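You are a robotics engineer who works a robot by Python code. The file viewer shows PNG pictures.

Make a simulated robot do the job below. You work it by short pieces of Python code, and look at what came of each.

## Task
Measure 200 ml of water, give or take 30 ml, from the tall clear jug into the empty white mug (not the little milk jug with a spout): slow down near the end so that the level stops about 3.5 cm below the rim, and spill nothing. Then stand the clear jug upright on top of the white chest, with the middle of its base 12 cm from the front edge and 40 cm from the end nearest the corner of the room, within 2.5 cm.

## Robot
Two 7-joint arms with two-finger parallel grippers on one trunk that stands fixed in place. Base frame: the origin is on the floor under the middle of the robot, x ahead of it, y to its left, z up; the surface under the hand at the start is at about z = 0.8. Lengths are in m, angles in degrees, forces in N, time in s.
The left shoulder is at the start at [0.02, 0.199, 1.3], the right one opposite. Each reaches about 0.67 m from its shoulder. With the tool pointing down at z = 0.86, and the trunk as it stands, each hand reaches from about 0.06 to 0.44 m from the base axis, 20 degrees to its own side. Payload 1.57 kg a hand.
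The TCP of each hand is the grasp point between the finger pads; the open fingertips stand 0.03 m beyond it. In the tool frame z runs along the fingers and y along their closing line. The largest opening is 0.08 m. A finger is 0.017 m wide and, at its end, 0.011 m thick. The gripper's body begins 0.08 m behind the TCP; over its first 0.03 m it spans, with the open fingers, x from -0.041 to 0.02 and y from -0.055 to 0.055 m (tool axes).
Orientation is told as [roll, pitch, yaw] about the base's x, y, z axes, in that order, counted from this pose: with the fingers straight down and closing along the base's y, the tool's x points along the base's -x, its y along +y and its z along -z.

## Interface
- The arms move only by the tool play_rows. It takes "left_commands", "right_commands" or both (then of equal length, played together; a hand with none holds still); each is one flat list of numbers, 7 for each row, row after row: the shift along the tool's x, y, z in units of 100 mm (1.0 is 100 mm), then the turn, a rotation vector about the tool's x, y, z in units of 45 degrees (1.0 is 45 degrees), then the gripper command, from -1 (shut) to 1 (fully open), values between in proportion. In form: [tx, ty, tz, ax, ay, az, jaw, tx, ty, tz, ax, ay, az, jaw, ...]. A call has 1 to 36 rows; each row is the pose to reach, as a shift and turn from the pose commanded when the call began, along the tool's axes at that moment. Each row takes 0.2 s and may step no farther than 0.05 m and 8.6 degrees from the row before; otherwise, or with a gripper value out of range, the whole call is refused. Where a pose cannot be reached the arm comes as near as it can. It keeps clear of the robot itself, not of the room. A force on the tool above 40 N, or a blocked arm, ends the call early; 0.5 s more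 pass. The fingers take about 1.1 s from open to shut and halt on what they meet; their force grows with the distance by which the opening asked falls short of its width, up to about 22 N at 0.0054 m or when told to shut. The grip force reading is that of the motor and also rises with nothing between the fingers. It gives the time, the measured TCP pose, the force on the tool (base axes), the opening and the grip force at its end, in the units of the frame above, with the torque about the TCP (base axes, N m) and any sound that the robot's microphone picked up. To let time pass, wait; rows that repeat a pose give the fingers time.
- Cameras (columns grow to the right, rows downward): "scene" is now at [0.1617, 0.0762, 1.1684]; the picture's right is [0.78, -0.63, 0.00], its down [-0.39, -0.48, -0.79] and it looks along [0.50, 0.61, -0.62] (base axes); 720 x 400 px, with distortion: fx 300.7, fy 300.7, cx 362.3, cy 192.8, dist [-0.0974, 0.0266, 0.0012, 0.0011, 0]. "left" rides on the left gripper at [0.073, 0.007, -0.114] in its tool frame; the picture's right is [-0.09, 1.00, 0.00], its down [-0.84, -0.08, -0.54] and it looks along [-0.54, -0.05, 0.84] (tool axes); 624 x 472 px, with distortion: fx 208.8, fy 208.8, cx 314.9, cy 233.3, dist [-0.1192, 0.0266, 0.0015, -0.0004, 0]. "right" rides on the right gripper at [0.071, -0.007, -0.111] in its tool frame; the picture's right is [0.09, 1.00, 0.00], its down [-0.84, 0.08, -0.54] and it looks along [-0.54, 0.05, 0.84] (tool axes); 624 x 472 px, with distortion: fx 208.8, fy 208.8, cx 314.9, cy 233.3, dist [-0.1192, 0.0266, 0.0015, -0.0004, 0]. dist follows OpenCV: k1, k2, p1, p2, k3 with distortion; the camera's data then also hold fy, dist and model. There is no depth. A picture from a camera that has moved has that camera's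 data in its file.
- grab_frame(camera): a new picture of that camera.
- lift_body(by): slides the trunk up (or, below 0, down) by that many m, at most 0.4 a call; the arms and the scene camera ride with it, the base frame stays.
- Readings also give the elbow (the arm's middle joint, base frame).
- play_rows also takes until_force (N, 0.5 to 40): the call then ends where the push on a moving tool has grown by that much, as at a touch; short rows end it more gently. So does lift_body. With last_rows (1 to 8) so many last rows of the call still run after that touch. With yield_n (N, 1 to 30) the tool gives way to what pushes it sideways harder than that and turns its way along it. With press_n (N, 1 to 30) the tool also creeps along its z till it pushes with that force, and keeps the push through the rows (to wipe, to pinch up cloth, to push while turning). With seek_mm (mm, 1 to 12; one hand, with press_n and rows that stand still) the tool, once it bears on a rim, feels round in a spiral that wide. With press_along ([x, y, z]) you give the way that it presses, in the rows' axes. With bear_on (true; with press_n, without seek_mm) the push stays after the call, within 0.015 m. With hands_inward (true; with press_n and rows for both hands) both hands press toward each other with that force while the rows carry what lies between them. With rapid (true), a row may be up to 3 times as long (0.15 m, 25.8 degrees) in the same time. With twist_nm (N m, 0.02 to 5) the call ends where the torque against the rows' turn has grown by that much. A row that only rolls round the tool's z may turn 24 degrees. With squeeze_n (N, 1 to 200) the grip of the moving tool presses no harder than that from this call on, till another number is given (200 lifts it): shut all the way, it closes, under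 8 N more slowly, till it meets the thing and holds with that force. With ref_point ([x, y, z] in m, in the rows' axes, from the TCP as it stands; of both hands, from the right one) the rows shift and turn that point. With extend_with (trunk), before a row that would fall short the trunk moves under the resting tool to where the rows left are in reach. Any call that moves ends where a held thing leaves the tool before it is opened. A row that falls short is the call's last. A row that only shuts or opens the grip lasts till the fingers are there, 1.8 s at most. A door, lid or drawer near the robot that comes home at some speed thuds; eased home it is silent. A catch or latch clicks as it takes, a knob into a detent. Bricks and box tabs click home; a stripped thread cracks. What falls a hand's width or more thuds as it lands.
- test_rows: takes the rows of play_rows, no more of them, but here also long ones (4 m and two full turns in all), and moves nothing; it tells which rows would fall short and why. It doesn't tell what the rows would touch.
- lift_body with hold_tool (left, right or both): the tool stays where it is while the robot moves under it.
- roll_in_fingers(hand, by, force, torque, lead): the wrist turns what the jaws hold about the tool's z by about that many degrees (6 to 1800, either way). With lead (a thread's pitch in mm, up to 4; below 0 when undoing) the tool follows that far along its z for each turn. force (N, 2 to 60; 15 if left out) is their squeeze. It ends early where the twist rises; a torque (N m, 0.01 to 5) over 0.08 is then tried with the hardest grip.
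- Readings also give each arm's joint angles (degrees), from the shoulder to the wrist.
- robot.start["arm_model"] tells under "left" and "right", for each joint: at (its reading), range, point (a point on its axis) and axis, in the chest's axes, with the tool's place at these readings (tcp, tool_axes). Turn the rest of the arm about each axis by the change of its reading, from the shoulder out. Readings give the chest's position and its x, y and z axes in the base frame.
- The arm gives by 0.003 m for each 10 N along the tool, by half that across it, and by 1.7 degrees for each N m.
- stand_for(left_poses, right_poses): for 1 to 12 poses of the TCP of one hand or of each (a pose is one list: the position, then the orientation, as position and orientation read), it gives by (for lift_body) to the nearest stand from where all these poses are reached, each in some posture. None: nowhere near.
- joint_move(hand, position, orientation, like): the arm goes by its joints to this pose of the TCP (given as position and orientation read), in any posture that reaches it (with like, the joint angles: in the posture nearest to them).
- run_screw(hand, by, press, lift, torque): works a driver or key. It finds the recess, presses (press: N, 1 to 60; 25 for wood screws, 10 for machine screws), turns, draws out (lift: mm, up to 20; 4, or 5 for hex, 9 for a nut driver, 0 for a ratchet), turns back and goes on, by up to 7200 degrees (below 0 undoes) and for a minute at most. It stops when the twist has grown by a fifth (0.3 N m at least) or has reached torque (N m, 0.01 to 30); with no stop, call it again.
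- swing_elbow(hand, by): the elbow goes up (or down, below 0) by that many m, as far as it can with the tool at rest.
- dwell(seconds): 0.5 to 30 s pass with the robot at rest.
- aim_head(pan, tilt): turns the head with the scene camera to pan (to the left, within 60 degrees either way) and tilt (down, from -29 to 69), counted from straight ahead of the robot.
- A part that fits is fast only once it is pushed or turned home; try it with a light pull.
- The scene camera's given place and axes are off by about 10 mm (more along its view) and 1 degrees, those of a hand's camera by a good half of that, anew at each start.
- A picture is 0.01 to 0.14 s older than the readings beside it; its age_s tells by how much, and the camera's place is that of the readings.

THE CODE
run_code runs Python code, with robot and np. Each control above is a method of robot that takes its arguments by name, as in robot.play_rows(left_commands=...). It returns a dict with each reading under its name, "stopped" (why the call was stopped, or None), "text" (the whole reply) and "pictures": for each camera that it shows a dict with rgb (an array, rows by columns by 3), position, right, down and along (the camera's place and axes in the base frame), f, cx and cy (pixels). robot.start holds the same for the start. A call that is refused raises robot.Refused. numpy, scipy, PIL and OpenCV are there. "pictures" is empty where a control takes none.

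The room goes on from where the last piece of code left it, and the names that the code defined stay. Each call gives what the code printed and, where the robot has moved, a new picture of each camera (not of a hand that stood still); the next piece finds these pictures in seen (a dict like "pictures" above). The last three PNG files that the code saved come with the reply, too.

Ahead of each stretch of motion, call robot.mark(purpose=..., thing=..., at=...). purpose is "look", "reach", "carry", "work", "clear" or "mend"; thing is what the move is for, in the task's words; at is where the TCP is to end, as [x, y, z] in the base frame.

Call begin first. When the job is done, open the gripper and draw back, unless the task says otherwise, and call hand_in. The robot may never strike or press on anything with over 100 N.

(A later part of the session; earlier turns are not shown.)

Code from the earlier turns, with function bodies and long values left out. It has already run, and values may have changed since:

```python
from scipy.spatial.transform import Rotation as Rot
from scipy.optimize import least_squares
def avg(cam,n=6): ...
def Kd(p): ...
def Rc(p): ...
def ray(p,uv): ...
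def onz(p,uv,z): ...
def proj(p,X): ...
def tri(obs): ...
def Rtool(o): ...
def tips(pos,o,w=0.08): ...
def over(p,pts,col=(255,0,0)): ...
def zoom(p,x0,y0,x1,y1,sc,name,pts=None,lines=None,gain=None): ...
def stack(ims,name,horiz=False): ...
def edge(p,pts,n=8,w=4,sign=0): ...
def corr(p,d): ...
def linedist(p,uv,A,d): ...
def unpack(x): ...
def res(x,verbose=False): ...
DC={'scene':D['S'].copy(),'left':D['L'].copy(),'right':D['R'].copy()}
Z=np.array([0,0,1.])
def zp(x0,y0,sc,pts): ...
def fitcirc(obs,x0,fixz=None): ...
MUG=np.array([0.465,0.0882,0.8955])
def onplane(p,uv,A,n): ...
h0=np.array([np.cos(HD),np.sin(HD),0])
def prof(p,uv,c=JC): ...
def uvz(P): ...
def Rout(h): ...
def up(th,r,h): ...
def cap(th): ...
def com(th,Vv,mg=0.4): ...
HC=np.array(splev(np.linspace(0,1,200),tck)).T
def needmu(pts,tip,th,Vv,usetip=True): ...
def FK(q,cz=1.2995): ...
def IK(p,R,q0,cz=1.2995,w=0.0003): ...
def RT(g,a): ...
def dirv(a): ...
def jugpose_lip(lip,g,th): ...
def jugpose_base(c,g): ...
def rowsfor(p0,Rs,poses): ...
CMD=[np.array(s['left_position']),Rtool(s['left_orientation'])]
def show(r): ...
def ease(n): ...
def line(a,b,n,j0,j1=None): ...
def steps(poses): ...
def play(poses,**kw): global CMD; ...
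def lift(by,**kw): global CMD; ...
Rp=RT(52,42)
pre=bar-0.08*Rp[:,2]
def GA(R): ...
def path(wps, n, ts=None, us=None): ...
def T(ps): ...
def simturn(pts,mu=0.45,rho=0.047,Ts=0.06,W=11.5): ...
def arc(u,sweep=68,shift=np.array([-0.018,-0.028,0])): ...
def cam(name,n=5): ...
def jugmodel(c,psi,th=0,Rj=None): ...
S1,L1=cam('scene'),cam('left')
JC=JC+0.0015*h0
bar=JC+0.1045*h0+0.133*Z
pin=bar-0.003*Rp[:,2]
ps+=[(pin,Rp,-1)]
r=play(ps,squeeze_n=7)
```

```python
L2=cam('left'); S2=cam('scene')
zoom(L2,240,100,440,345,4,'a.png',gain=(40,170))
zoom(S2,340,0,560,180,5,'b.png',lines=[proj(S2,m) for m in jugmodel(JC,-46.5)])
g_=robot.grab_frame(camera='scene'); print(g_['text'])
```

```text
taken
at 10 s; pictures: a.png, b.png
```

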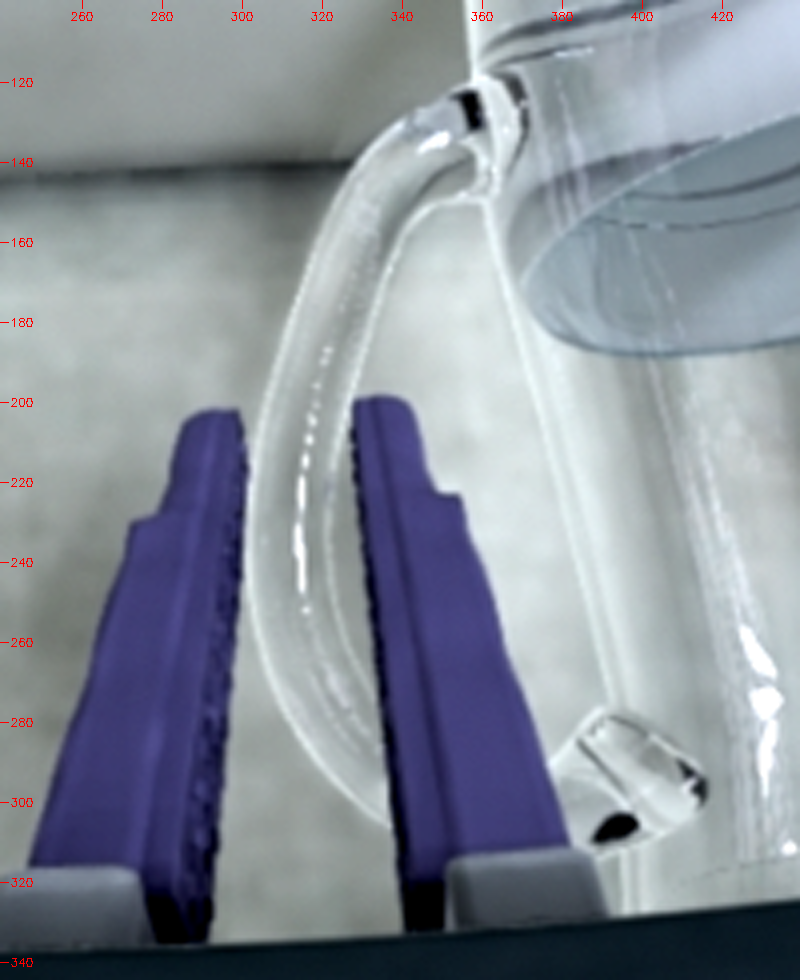

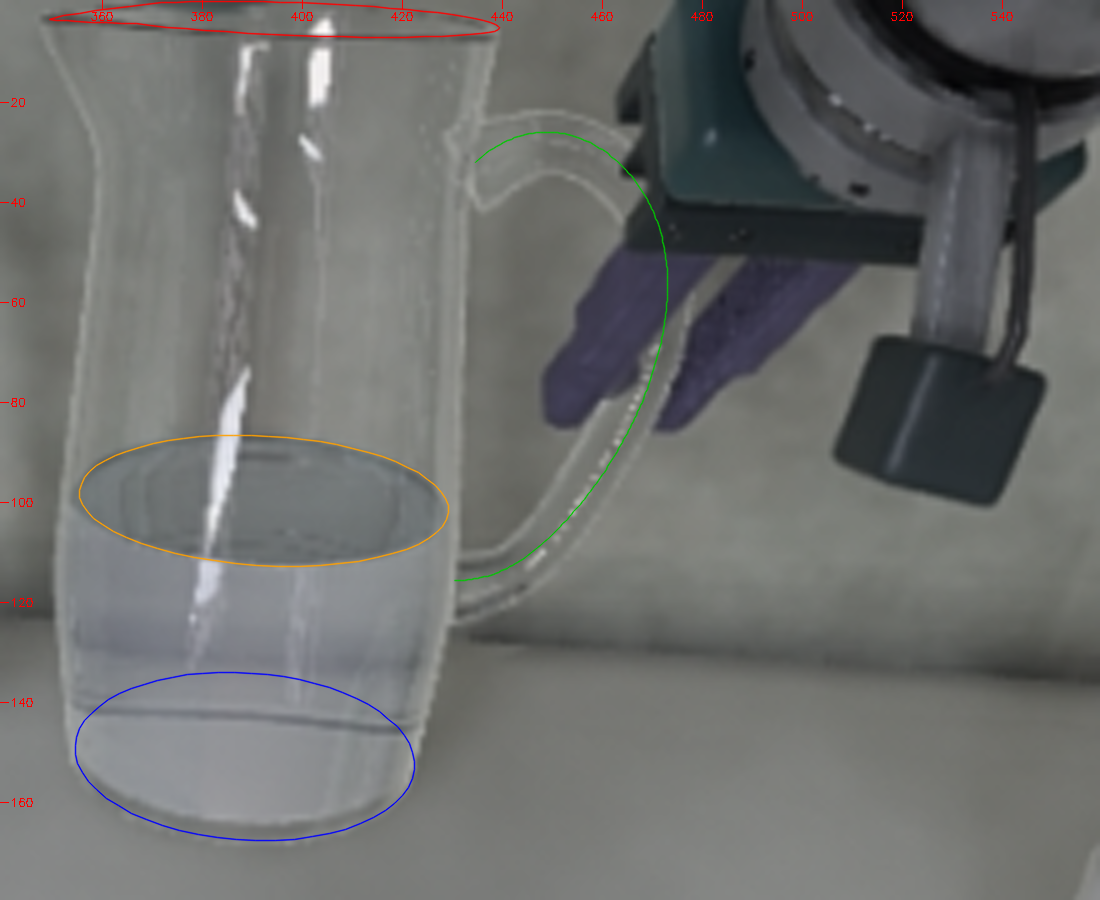

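```python
def swing(u):
    R=RT(52+14*u,42+4*u)
    b=JC+np.array([-0.018,-0.028,0])*u+0.1045*dirv(-46.5-68*u)+0.133*Z
    return b-0.003*R[:,2],R,-1
ps=[swing(0.28*u) for u in ease(9)]
print(steps(ps),T(ps))
robot.mark(purpose='work',thing='swivel the clear jug so that its handle faces the arm',at=[float(v) for v in swing(1)[0]])
r=play(ps)
S2=cam('scene')
zoom(S2,320,0,540,180,5,'b.png',lines=[proj(S2,m) for m in jugmodel(JC+np.array([-0.018,-0.028,0])*0.28,-46.5-68*0.28)])
```

```text
(np.float64(0.007529703120420733), np.float64(0.7079392624508603)) every row is in reach
t 12.2 stop None pos [0.5134, 0.2627, 0.9349] ori [0.2, -47.2, 55.5] F [3.1, -1.0, 3.4] M [0.25, 0.13, -0.08] w 0.0192 gf 7.3 q [53.2, 9.5, -37.9, 60.4, -11.1, -92.9, 76.3] chest [0.0005, -0.0001, 1.1797]
at 12 s; pictures: scene, left, b.png
```

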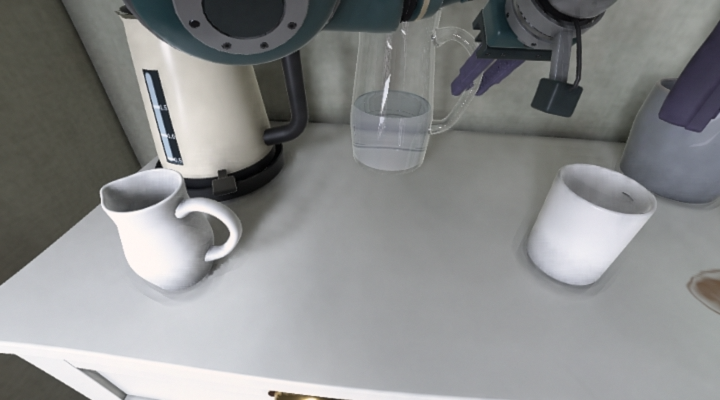

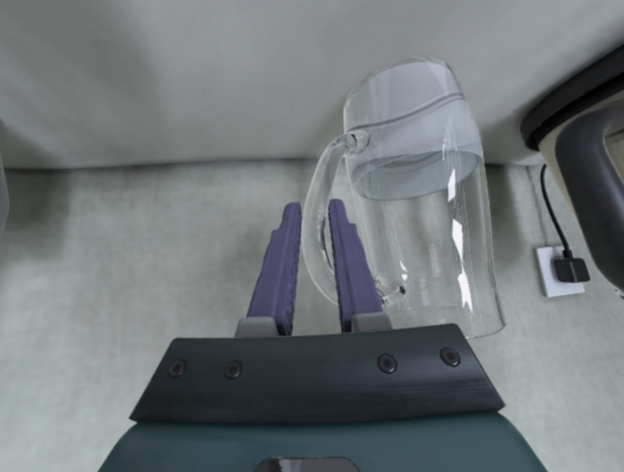

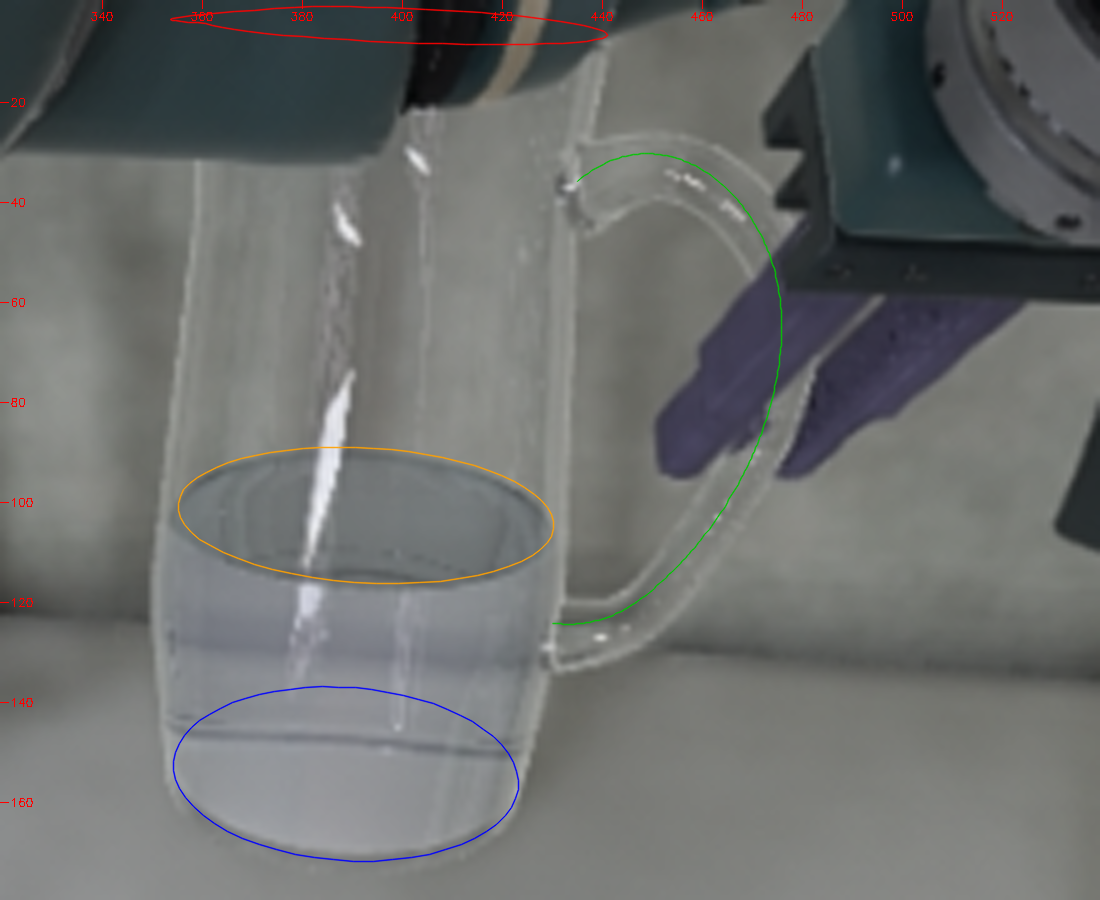

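```python
ps=[swing(0.28+0.72*u) for u in ease(16)]
print(steps(ps),T(ps))
r=play(ps); print(r['left_elbow'])
S2=cam('scene'); L2=cam('left')
JG=JC+np.array([-0.018,-0.028,0])
zoom(S2,300,0,560,200,5,'b.png',lines=[proj(S2,m) for m in jugmodel(JG,-114.5)])
zoom(L2,220,80,440,345,4,'a.png',lines=[proj(L2,m) for m in jugmodel(JG,-114.5)],gain=(40,170))
```

```text
(np.float64(0.010198626991258505), np.float64(1.0225999204399734)) every row is in reach
t 15.9 stop None pos [0.4128, 0.2427, 0.9352] ori [0.6, -43.9, 65.3] F [3.0, -1.7, 3.5] M [0.11, 0.06, -0.06] w 0.0222 gf 8.5 q [34.8, 4.1, -26.1, 91.3, -29.3, -115.8, 71.5] chest [0.0003, -0.0003, 1.1794]
[0.1776, 0.2059, 0.9953]
at 16 s; pictures: scene, left, b.png, a.png
```

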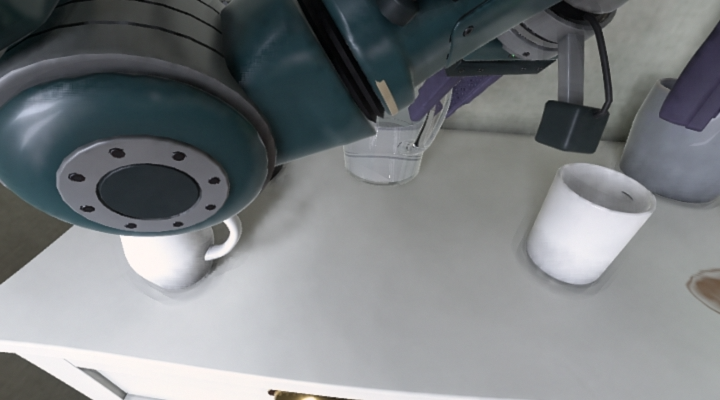

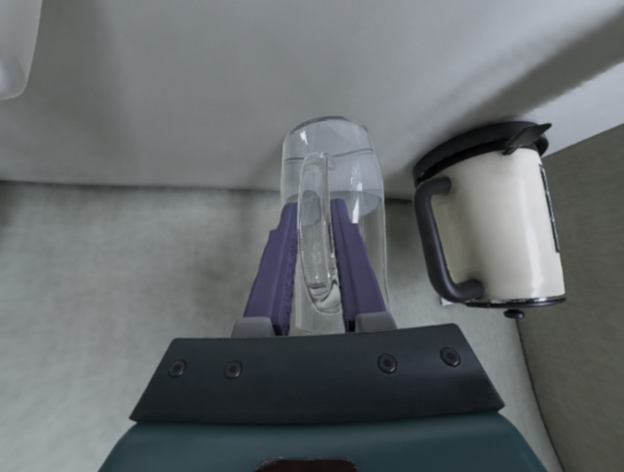

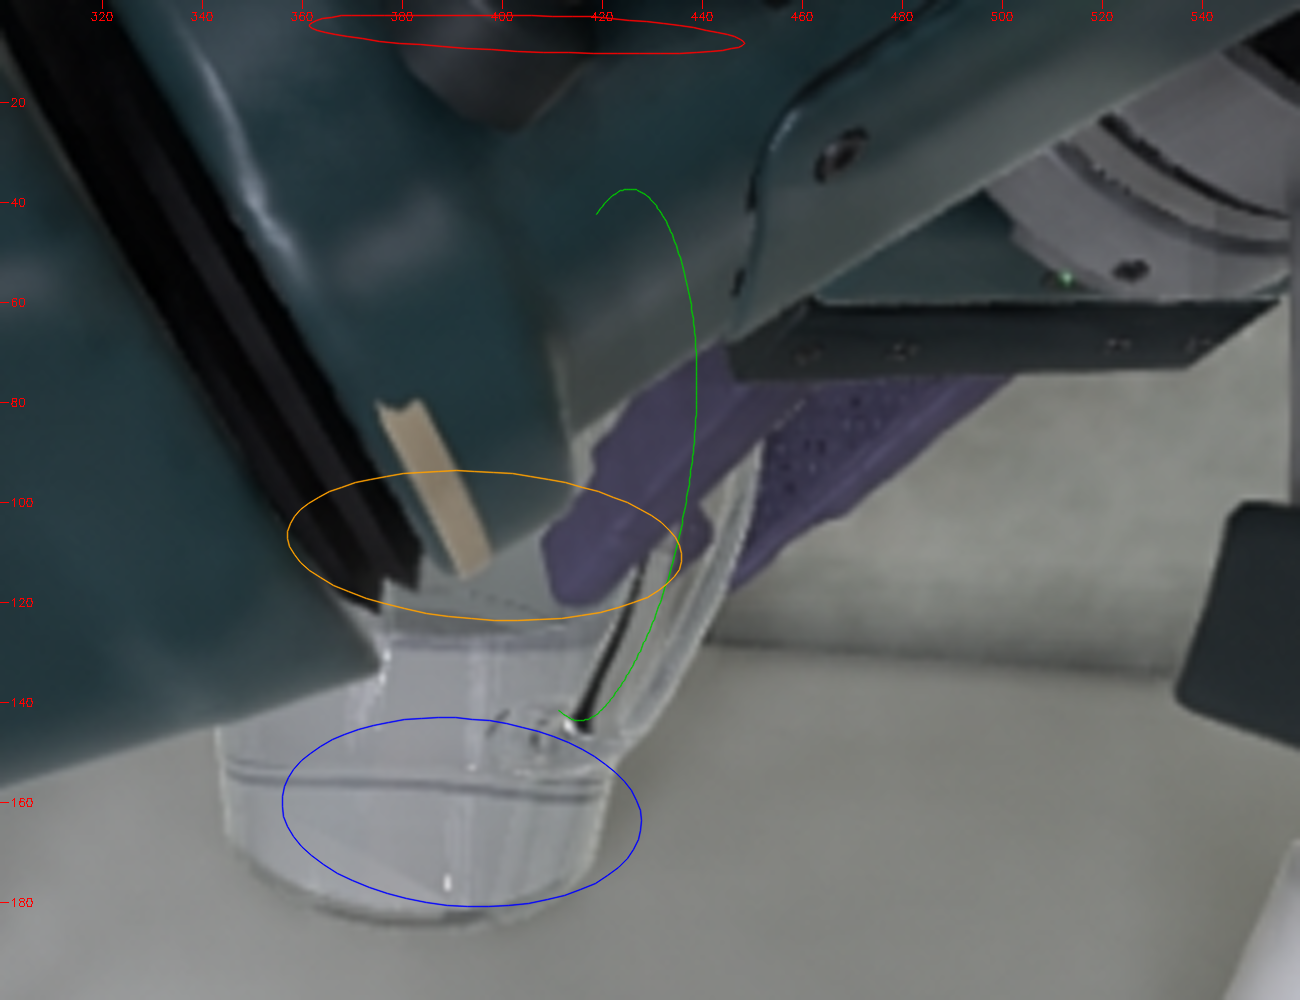

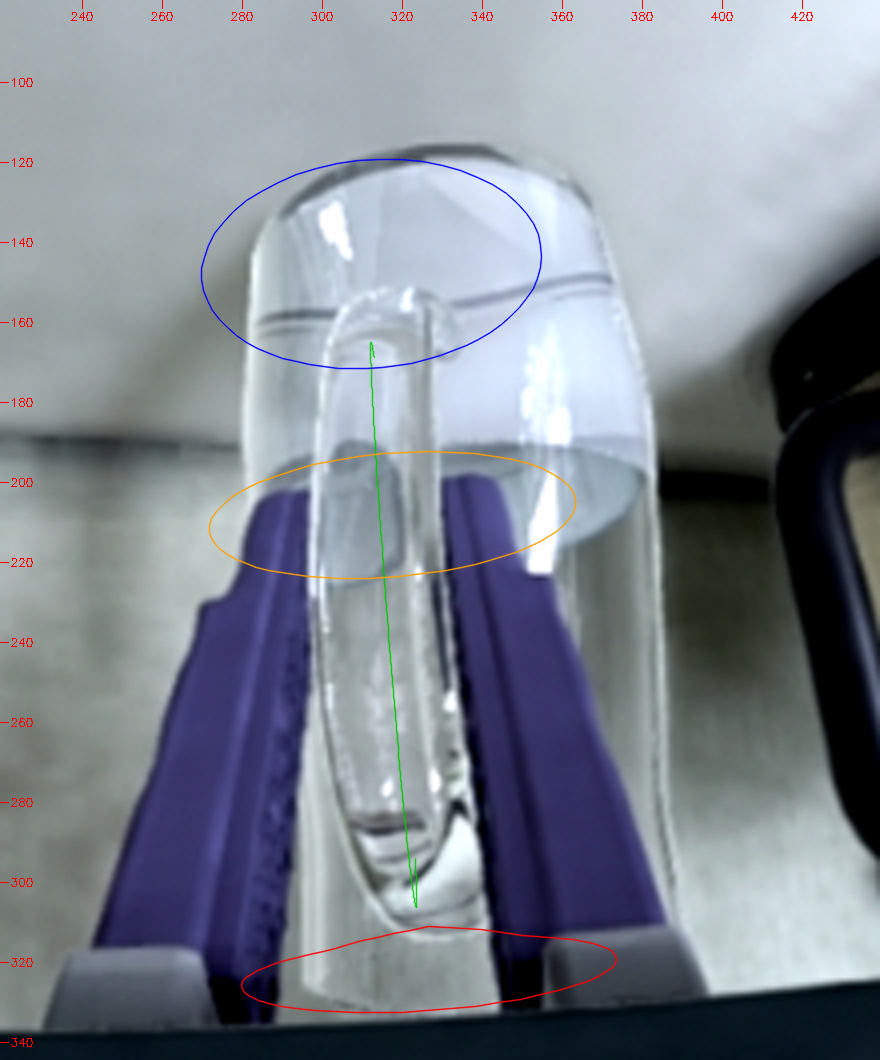

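```python
R2=cam('right')
zoom(R2,380,150,624,350,4,'c.png')
zoom(L2,260,105,400,235,7,'a.png',gain=(40,170))
zoom(S2,335,110,455,195,8,'b.png',gain=(70,180))
```

```text
at 16 s; pictures: c.png, a.png, b.png
```

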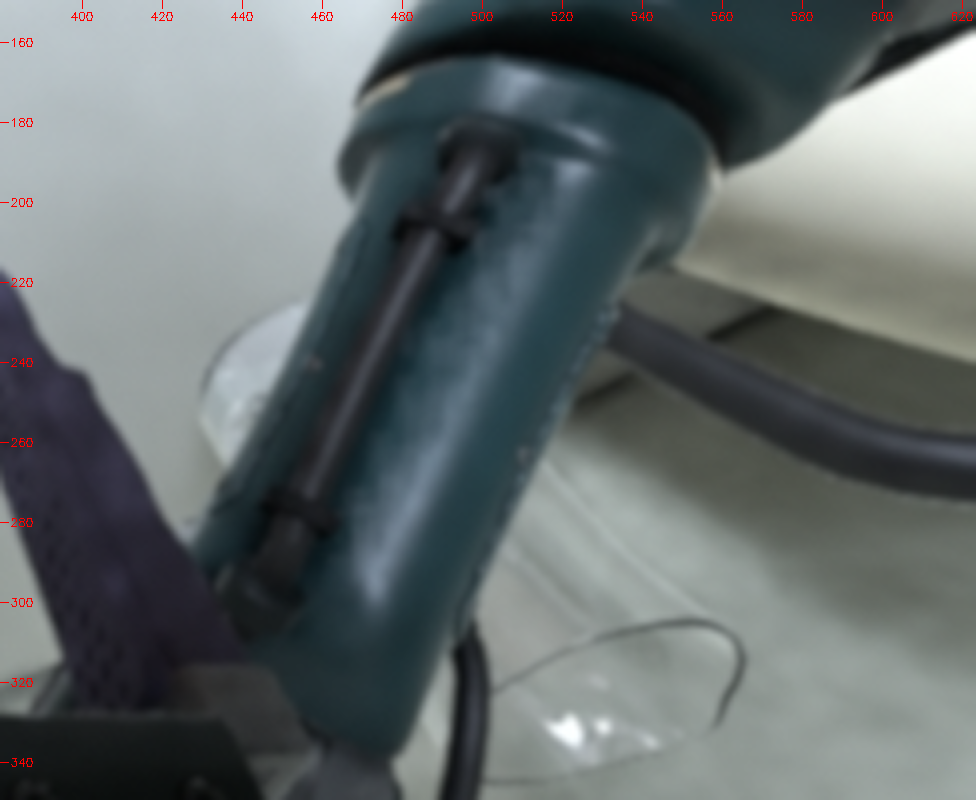

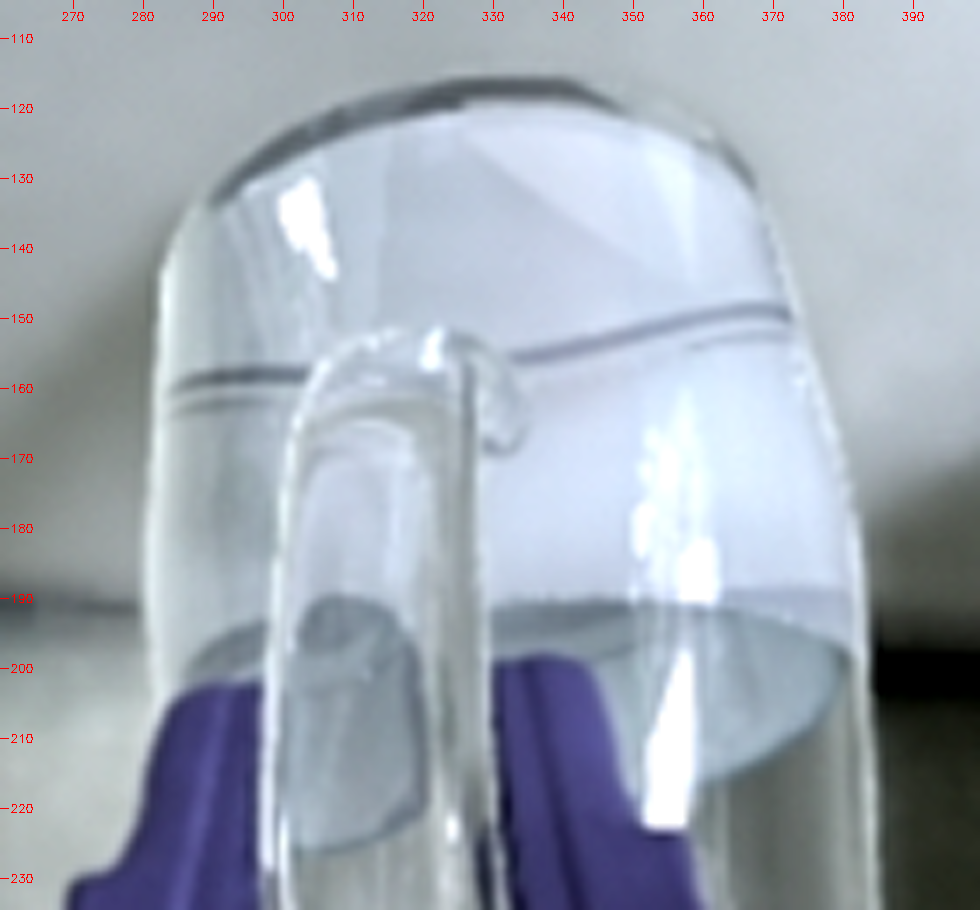

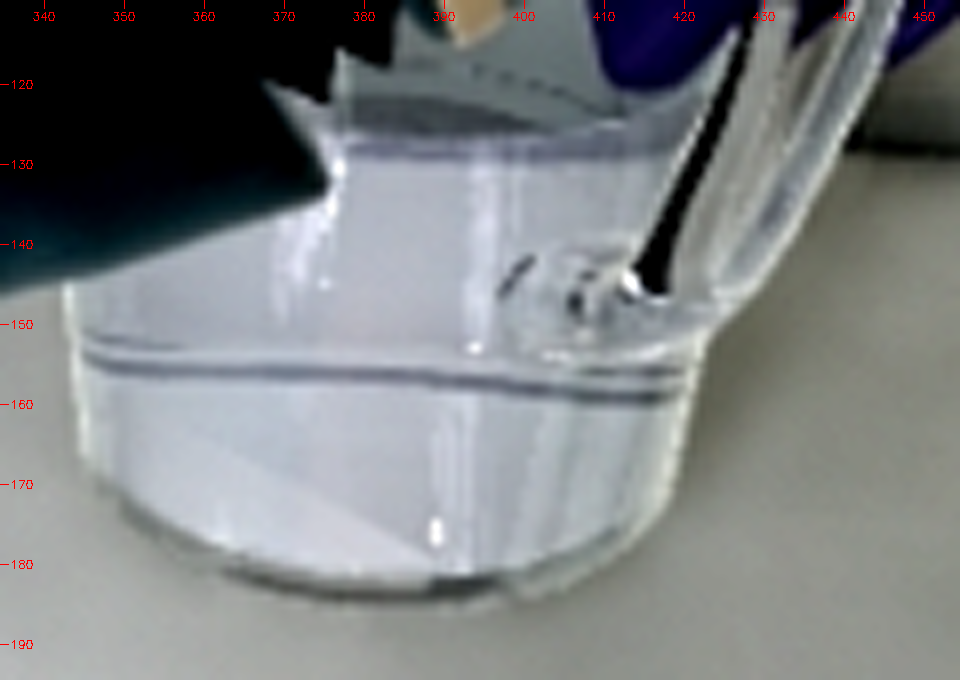

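```python
def Bj(psi,tx=0,ty=0): e=dirv(psi); return np.c_[e,np.cross(Z,e),Z]@Rot.from_rotvec(np.radians([tx,ty,0])).as_matrix()
def silres(p,uv,c,B):
    d=ray(p,uv)@B; o=(p['position']-c)@B
    t=-(d[:,:2]@o[:2])/np.sum(d[:,:2]**2,1); P=o+d*t[:,None]
    return (np.linalg.norm(P[:,:2],axis=1)-Rout(P[:,2]))*1000
def curveres(p,uv,M):
    q=proj(p,M); a,b=q[:-1],q[1:]; out=[]
    for u in np.array(uv,float).reshape(-1,2):
        t=np.clip(np.sum((u-a)*(b-a),1)/(np.sum((b-a)**2,1)+1e-12),0,1); out.append(np.min(np.linalg.norm(a+(b-a)*t[:,None]-u,axis=1)))
    return np.array(out)
silL=np.vstack([zp(260,105,7,[(158,300),(146,450),(143,600),(150,690),(785,270),(835,430),(866,560),(880,750),(885,880)]),zp(220,80,4,[(680,900)])])
silS=zp(335,110,8,[(63,290),(76,400),(705,350),(692,420)])
baseS=zp(335,110,8,[(120,515),(220,572),(330,600),(440,602),(530,598),(610,565)])
baseL=zp(260,105,7,[(205,195),(300,120),(420,82),(540,75),(650,100),(730,140)])
rimR2=zp(380,150,4,[(500,690),(590,640),(680,621),(725,630),(744,660),(720,720),(560,778)])
def rj(x):
    c=np.array([x[0],x[1],0.8+x[5]]); B=Bj(x[2],x[3],x[4]); m=jugmodel(c,0,Rj=B)
    hL=proj(L2,m[1]); 
    return np.r_[silres(L2,silL,c,B),silres(S2,silS,c,B),curveres(S2,baseS,m[3-1]),curveres(L2,baseL,m[2])*0.7,curveres(R2,rimR2,m[0]),curveres(L2,[(314,185),(316,230),(321,285)],m[1]),x[3]/3,x[4]/3,x[5]*500]
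so=least_squares(rj,[0.44,0.345,-105,0,0,0],x_scale=[.01,.01,5,1,1,.01]); print(so.x,np.round(so.fun,1))
m=jugmodel([so.x[0],so.x[1],0.8+so.x[5]],0,Rj=Bj(*so.x[2:5]))
a=zoom(R2,380,200,624,350,3,None,lines=[proj(R2,k) for k in m]); b=zoom(L2,250,100,410,345,3,None,lines=[proj(L2,k) for k in m]); c=zoom(S2,320,20,480,200,4,None,lines=[proj(S2,k) for k in m])
stack([a,b,c],'a.png',True)
Pt=np.array(r['left_position']); print('tcp in jug frame',(Pt-[so.x[0],so.x[1],0.8])@Bj(so.x[2]))
```

```text
[   0.4382    0.343  -104.8592   -0.334     0.6268    0.0013] [ 0.7  0.   0.7  0.3 -1.7 -0.5  1.   0.6  1.1 -0.3  0.1  0.4 -1.2 -0.
  0.9  0.5  0.5  0.2  1.5  1.4  0.4  0.4  0.6  0.6  0.7  0.1  0.8  0.2
  0.4  0.   1.2  1.3  0.4  0.2  0.9  0.8 -0.1  0.2  0.7]
tcp in jug frame [0.1034 0.0012 0.1352]
at 16 s; pictures: a.png
```

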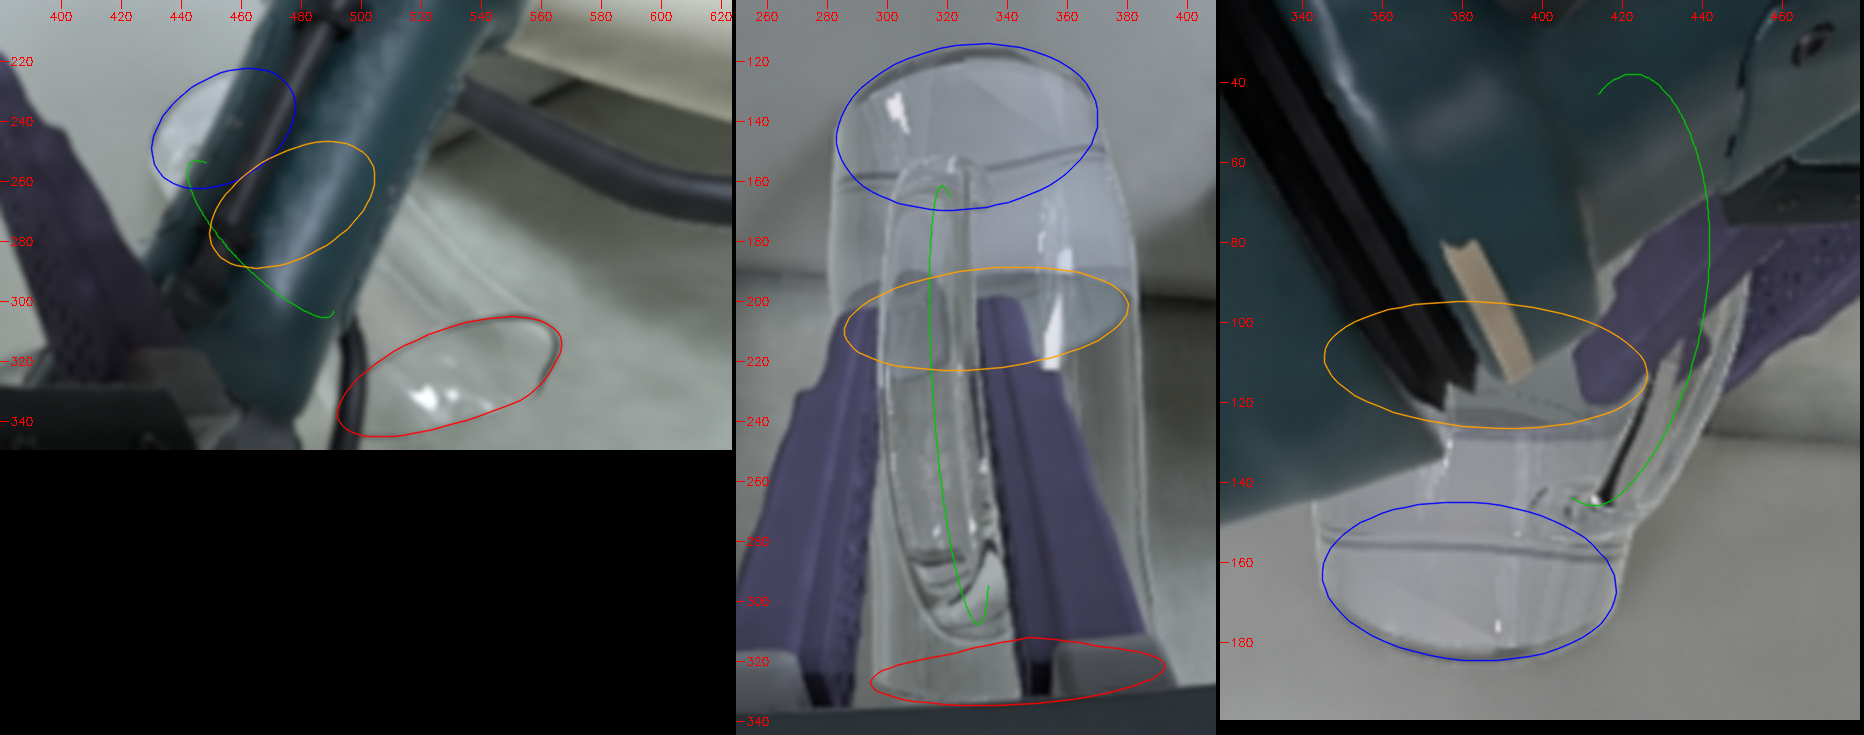

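```python
JG=np.array([0.4382,0.343,0.8]); TCPJ=np.array([0.0818,0.0977])
pg,Rg=jugpose_base(JG,74.5)
robot.mark(purpose='reach',thing='handle of the clear jug',at=[float(v) for v in pg])
r=lift(0.11,hold_tool='left'); print(r['text']); print(CMD[0])
```

```text
t 18.2 stop None pos [0.4125, 0.2432, 0.9347] ori [0.6, -44.0, 65.5] F [2.6, -1.3, 4.2] M [0.08, 0.08, -0.01] w 0.0221 gf 8.2 q [27.2, 2.0, -26.4, 72.5, -30.7, -95.3, 85.6] chest [-0.0001, -0.0003, 1.2901]
clock: 18.2
left_position: [0.4125, 0.2432, 0.9347]
left_orientation: [0.6, -44.0, 65.5]
left_contact_force: [2.6, -1.3, 4.2]
left_moment: [0.08, 0.08, -0.01]
left_width: 0.0221
left_grasp_force: 8.2
left_joint angles: [27.2, 2.0, -26.4, 72.5, -30.7, -95.3, 85.6]
left_elbow: [0.1482, 0.1972, 1.0865]
right_position: [0.2948, 0.0242, 1.148]
right_orientation: [0.0, 0.0, 0.1]
right_contact_force: [0.0, 0.2, 0.2]
right_moment: [-0.02, -0.03, -0.03]
right_width: 0.08
right_grasp_force: 0.0
right_joint angles: [85.7, 1.7, -69.0, 91.0, 85.8, -110.9, 87.7]
right_elbow: [0.2626, -0.1832, 1.2805]
trunk travel left (down, up): [-0.665, 0.575]
chest position: [-0.0001, -0.0003, 1.2901]
chest axes: [[1.0, 0.0, 0.0006], [0.0, 1.0, -0.0001], [-0.0006, 0.0001, 1.0]]
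head pan, tilt: [50.9, 38.2]
[0.4128 0.2439 0.9352]
at 18 s; pictures: scene, right
```

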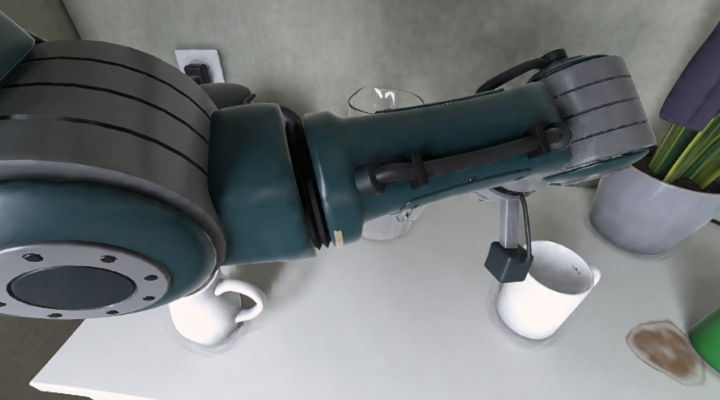

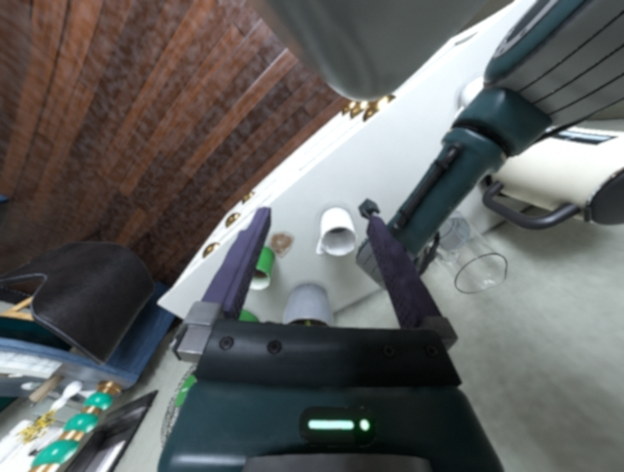

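```python
ps=[(CMD[0],CMD[1],-0.12)]+line(CMD,(pg,Rg),7,-0.12)
print(steps(ps),T(ps))
GP=-40; lip=MUG-0.012*dirv(GP)+0.02*Z
p1,_=jugpose_base(JG+0.05*Z,74.5); pm,_=jugpose_base([0.41,0.25,0.89],20); p4,_=jugpose_lip(lip-0.02*dirv(GP)+0.08*Z,GP,35); p6,_=jugpose_lip(lip,GP,60)
chain=ps[2::2]+[(pg,Rg,-1)]+path([[*pg,74.5,52,-1],[*p1,74.5,52,-1],[*pm,20,57,-1],[*p4,GP,87,-1],[*p6,GP,112,-1]],24,us=np.arange(1,25)/24)+[(*jugpose_lip(lip,GP,t),-1) for t in (64,68,72)]
print(robot.test_rows(left_commands=rowsfor(*CMD,chain))['text'])
r=play(ps); print(r['left_elbow'])
L3=cam('left'); m=jugmodel(JG,-104.9)
zoom(L3,200,60,440,345,3,'a.png',lines=[proj(L3,k) for k in m],gain=(40,190))
```

```text
(np.float64(0.009507835083377955), np.float64(2.314473789383212)) every row is in reach
every row is in reach
t 21.5 stop None pos [0.4176, 0.2634, 0.8974] ori [0.2, -38.2, 74.1] F [-0.1, 0.5, 0.8] M [0.03, 0.0, 0.0] w 0.0351 gf 0.0 q [32.7, 0.8, -19.9, 55.3, -27.0, -87.3, 92.2] chest [-0.0005, -0.0002, 1.29]
[0.1711, 0.1948, 1.0997]
at 22 s; pictures: scene, left, a.png
```

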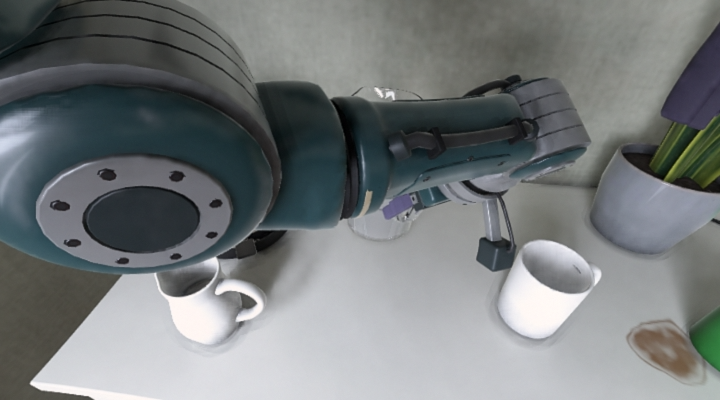

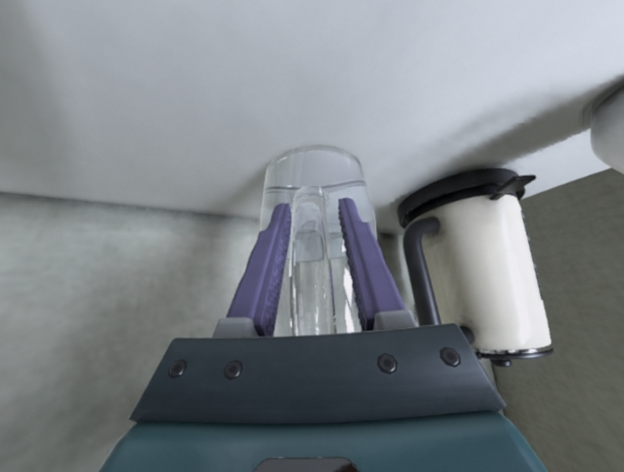

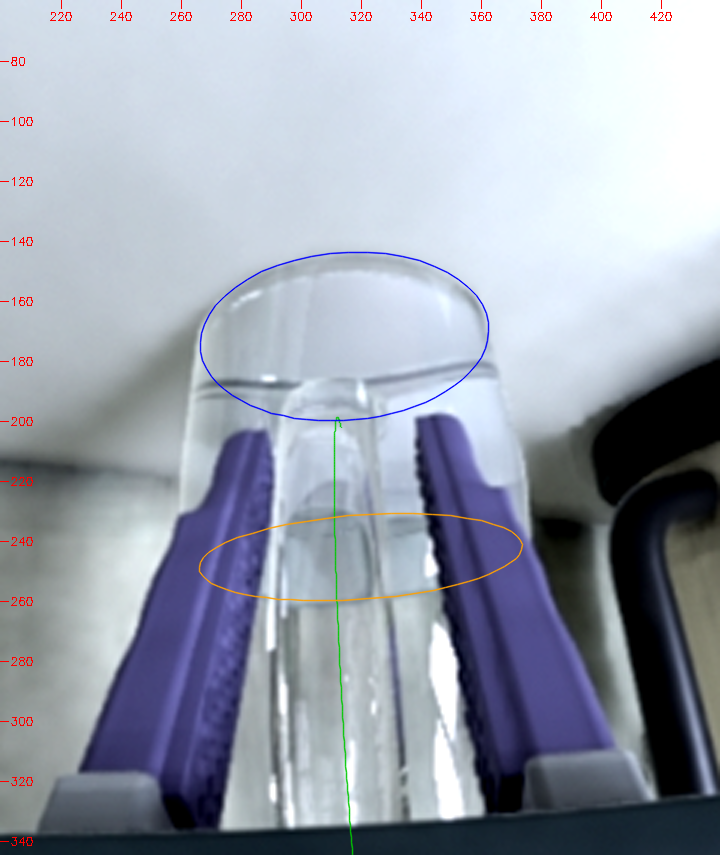

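```python
pg2=pg-0.003*Rg[:,1]+0.002*Z+0.0015*dirv(74.5)
ps=line(CMD,(pg2,Rg),2,-0.12,-0.4)+[(pg2,Rg,-1)]
r=play(ps,squeeze_n=200)
L4=cam('left'); R4=cam('right'); S4=cam('scene'); G0=r
zoom(L4,200,120,440,345,4,'a.png',lines=[proj(L4,k) for k in m],gain=(40,200))
```

```text
t 22.5 stop None pos [0.4197, 0.2643, 0.8996] ori [0.3, -38.1, 74.6] F [-1.2, -1.4, 0.6] M [-0.04, 0.04, 0.02] w 0.0212 gf 22.5 q [34.1, 0.5, -19.7, 53.7, -27.0, -87.3, 92.5] chest [-0.0006, -0.0004, 1.29]
at 23 s; pictures: scene, left, a.png
```

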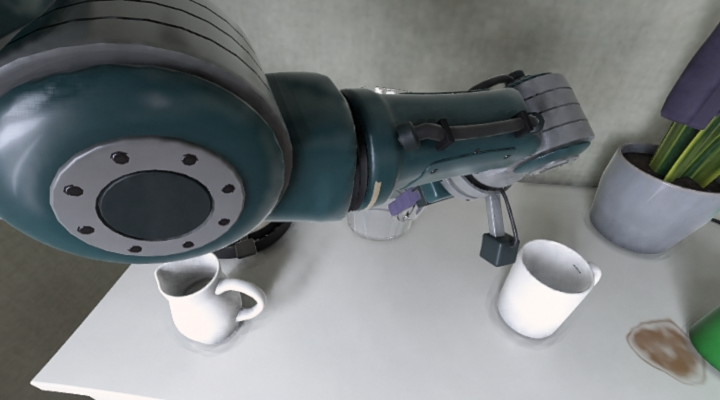

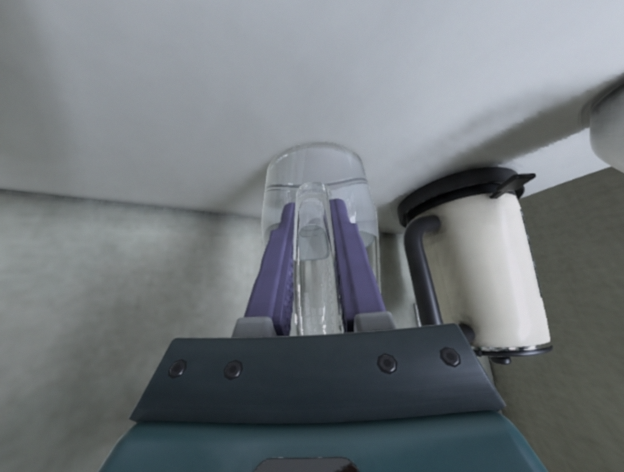

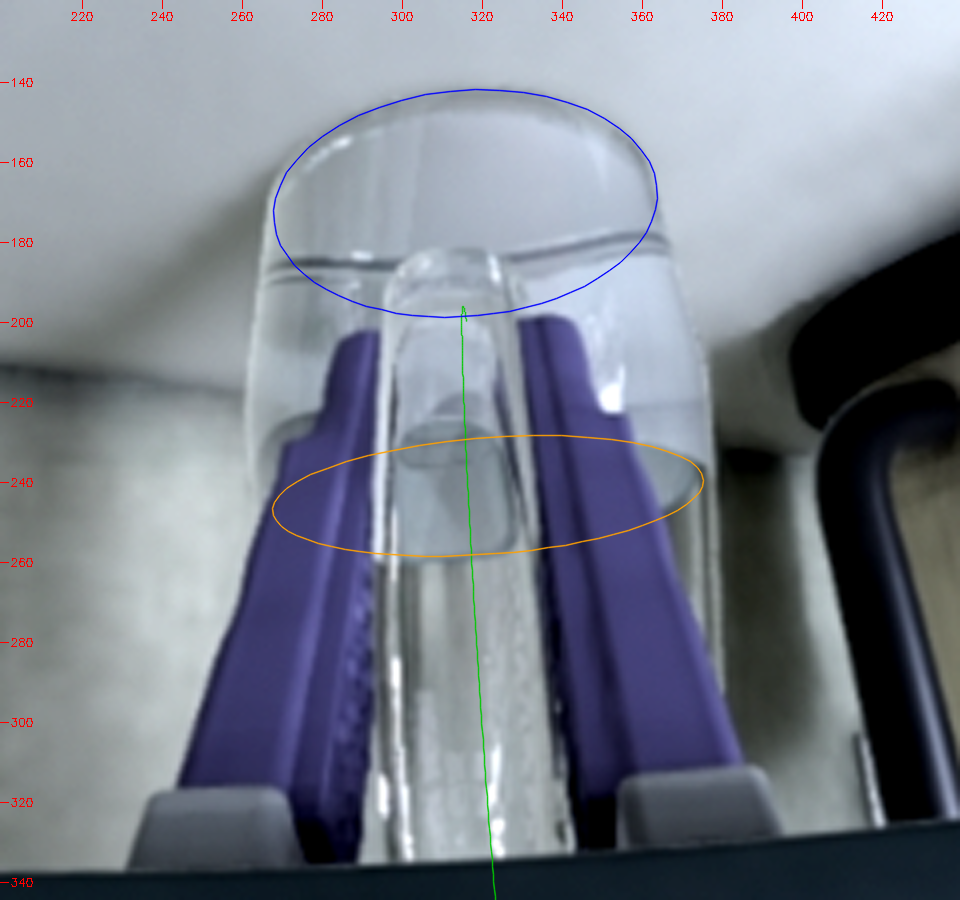

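```python
p1=pg2+0.03*Z
robot.mark(purpose='carry',thing='clear jug to the white mug',at=[float(v) for v in jugpose_lip(lip,GP,55)[0]])
ps=line(CMD,(p1,Rg),7,-1)
r=play(ps)
L5=cam('left'); R5=cam('right'); S5=cam('scene')
a=zoom(L4,230,120,410,345,4,None,gain=(40,200)); b=zoom(L5,230,120,410,345,4,None,gain=(40,200)); stack([a,b],'a.png',True)
a=zoom(R4,400,180,560,320,5,None); b=zoom(R5,400,180,560,320,5,None); stack([a,b],'b.png',True)
```

```text
t 24.4 stop None pos [0.4212, 0.2637, 0.931] ori [-0.2, -38.2, 74.7] F [-1.3, -2.8, 0.7] M [-0.05, 0.02, 0.0] w 0.0256 gf 0.2 q [33.2, 1.4, -19.1, 63.6, -26.9, -94.3, 87.8] chest [-0.0006, -0.0006, 1.2901]
at 25 s; pictures: scene, left, a.png, b.png
```

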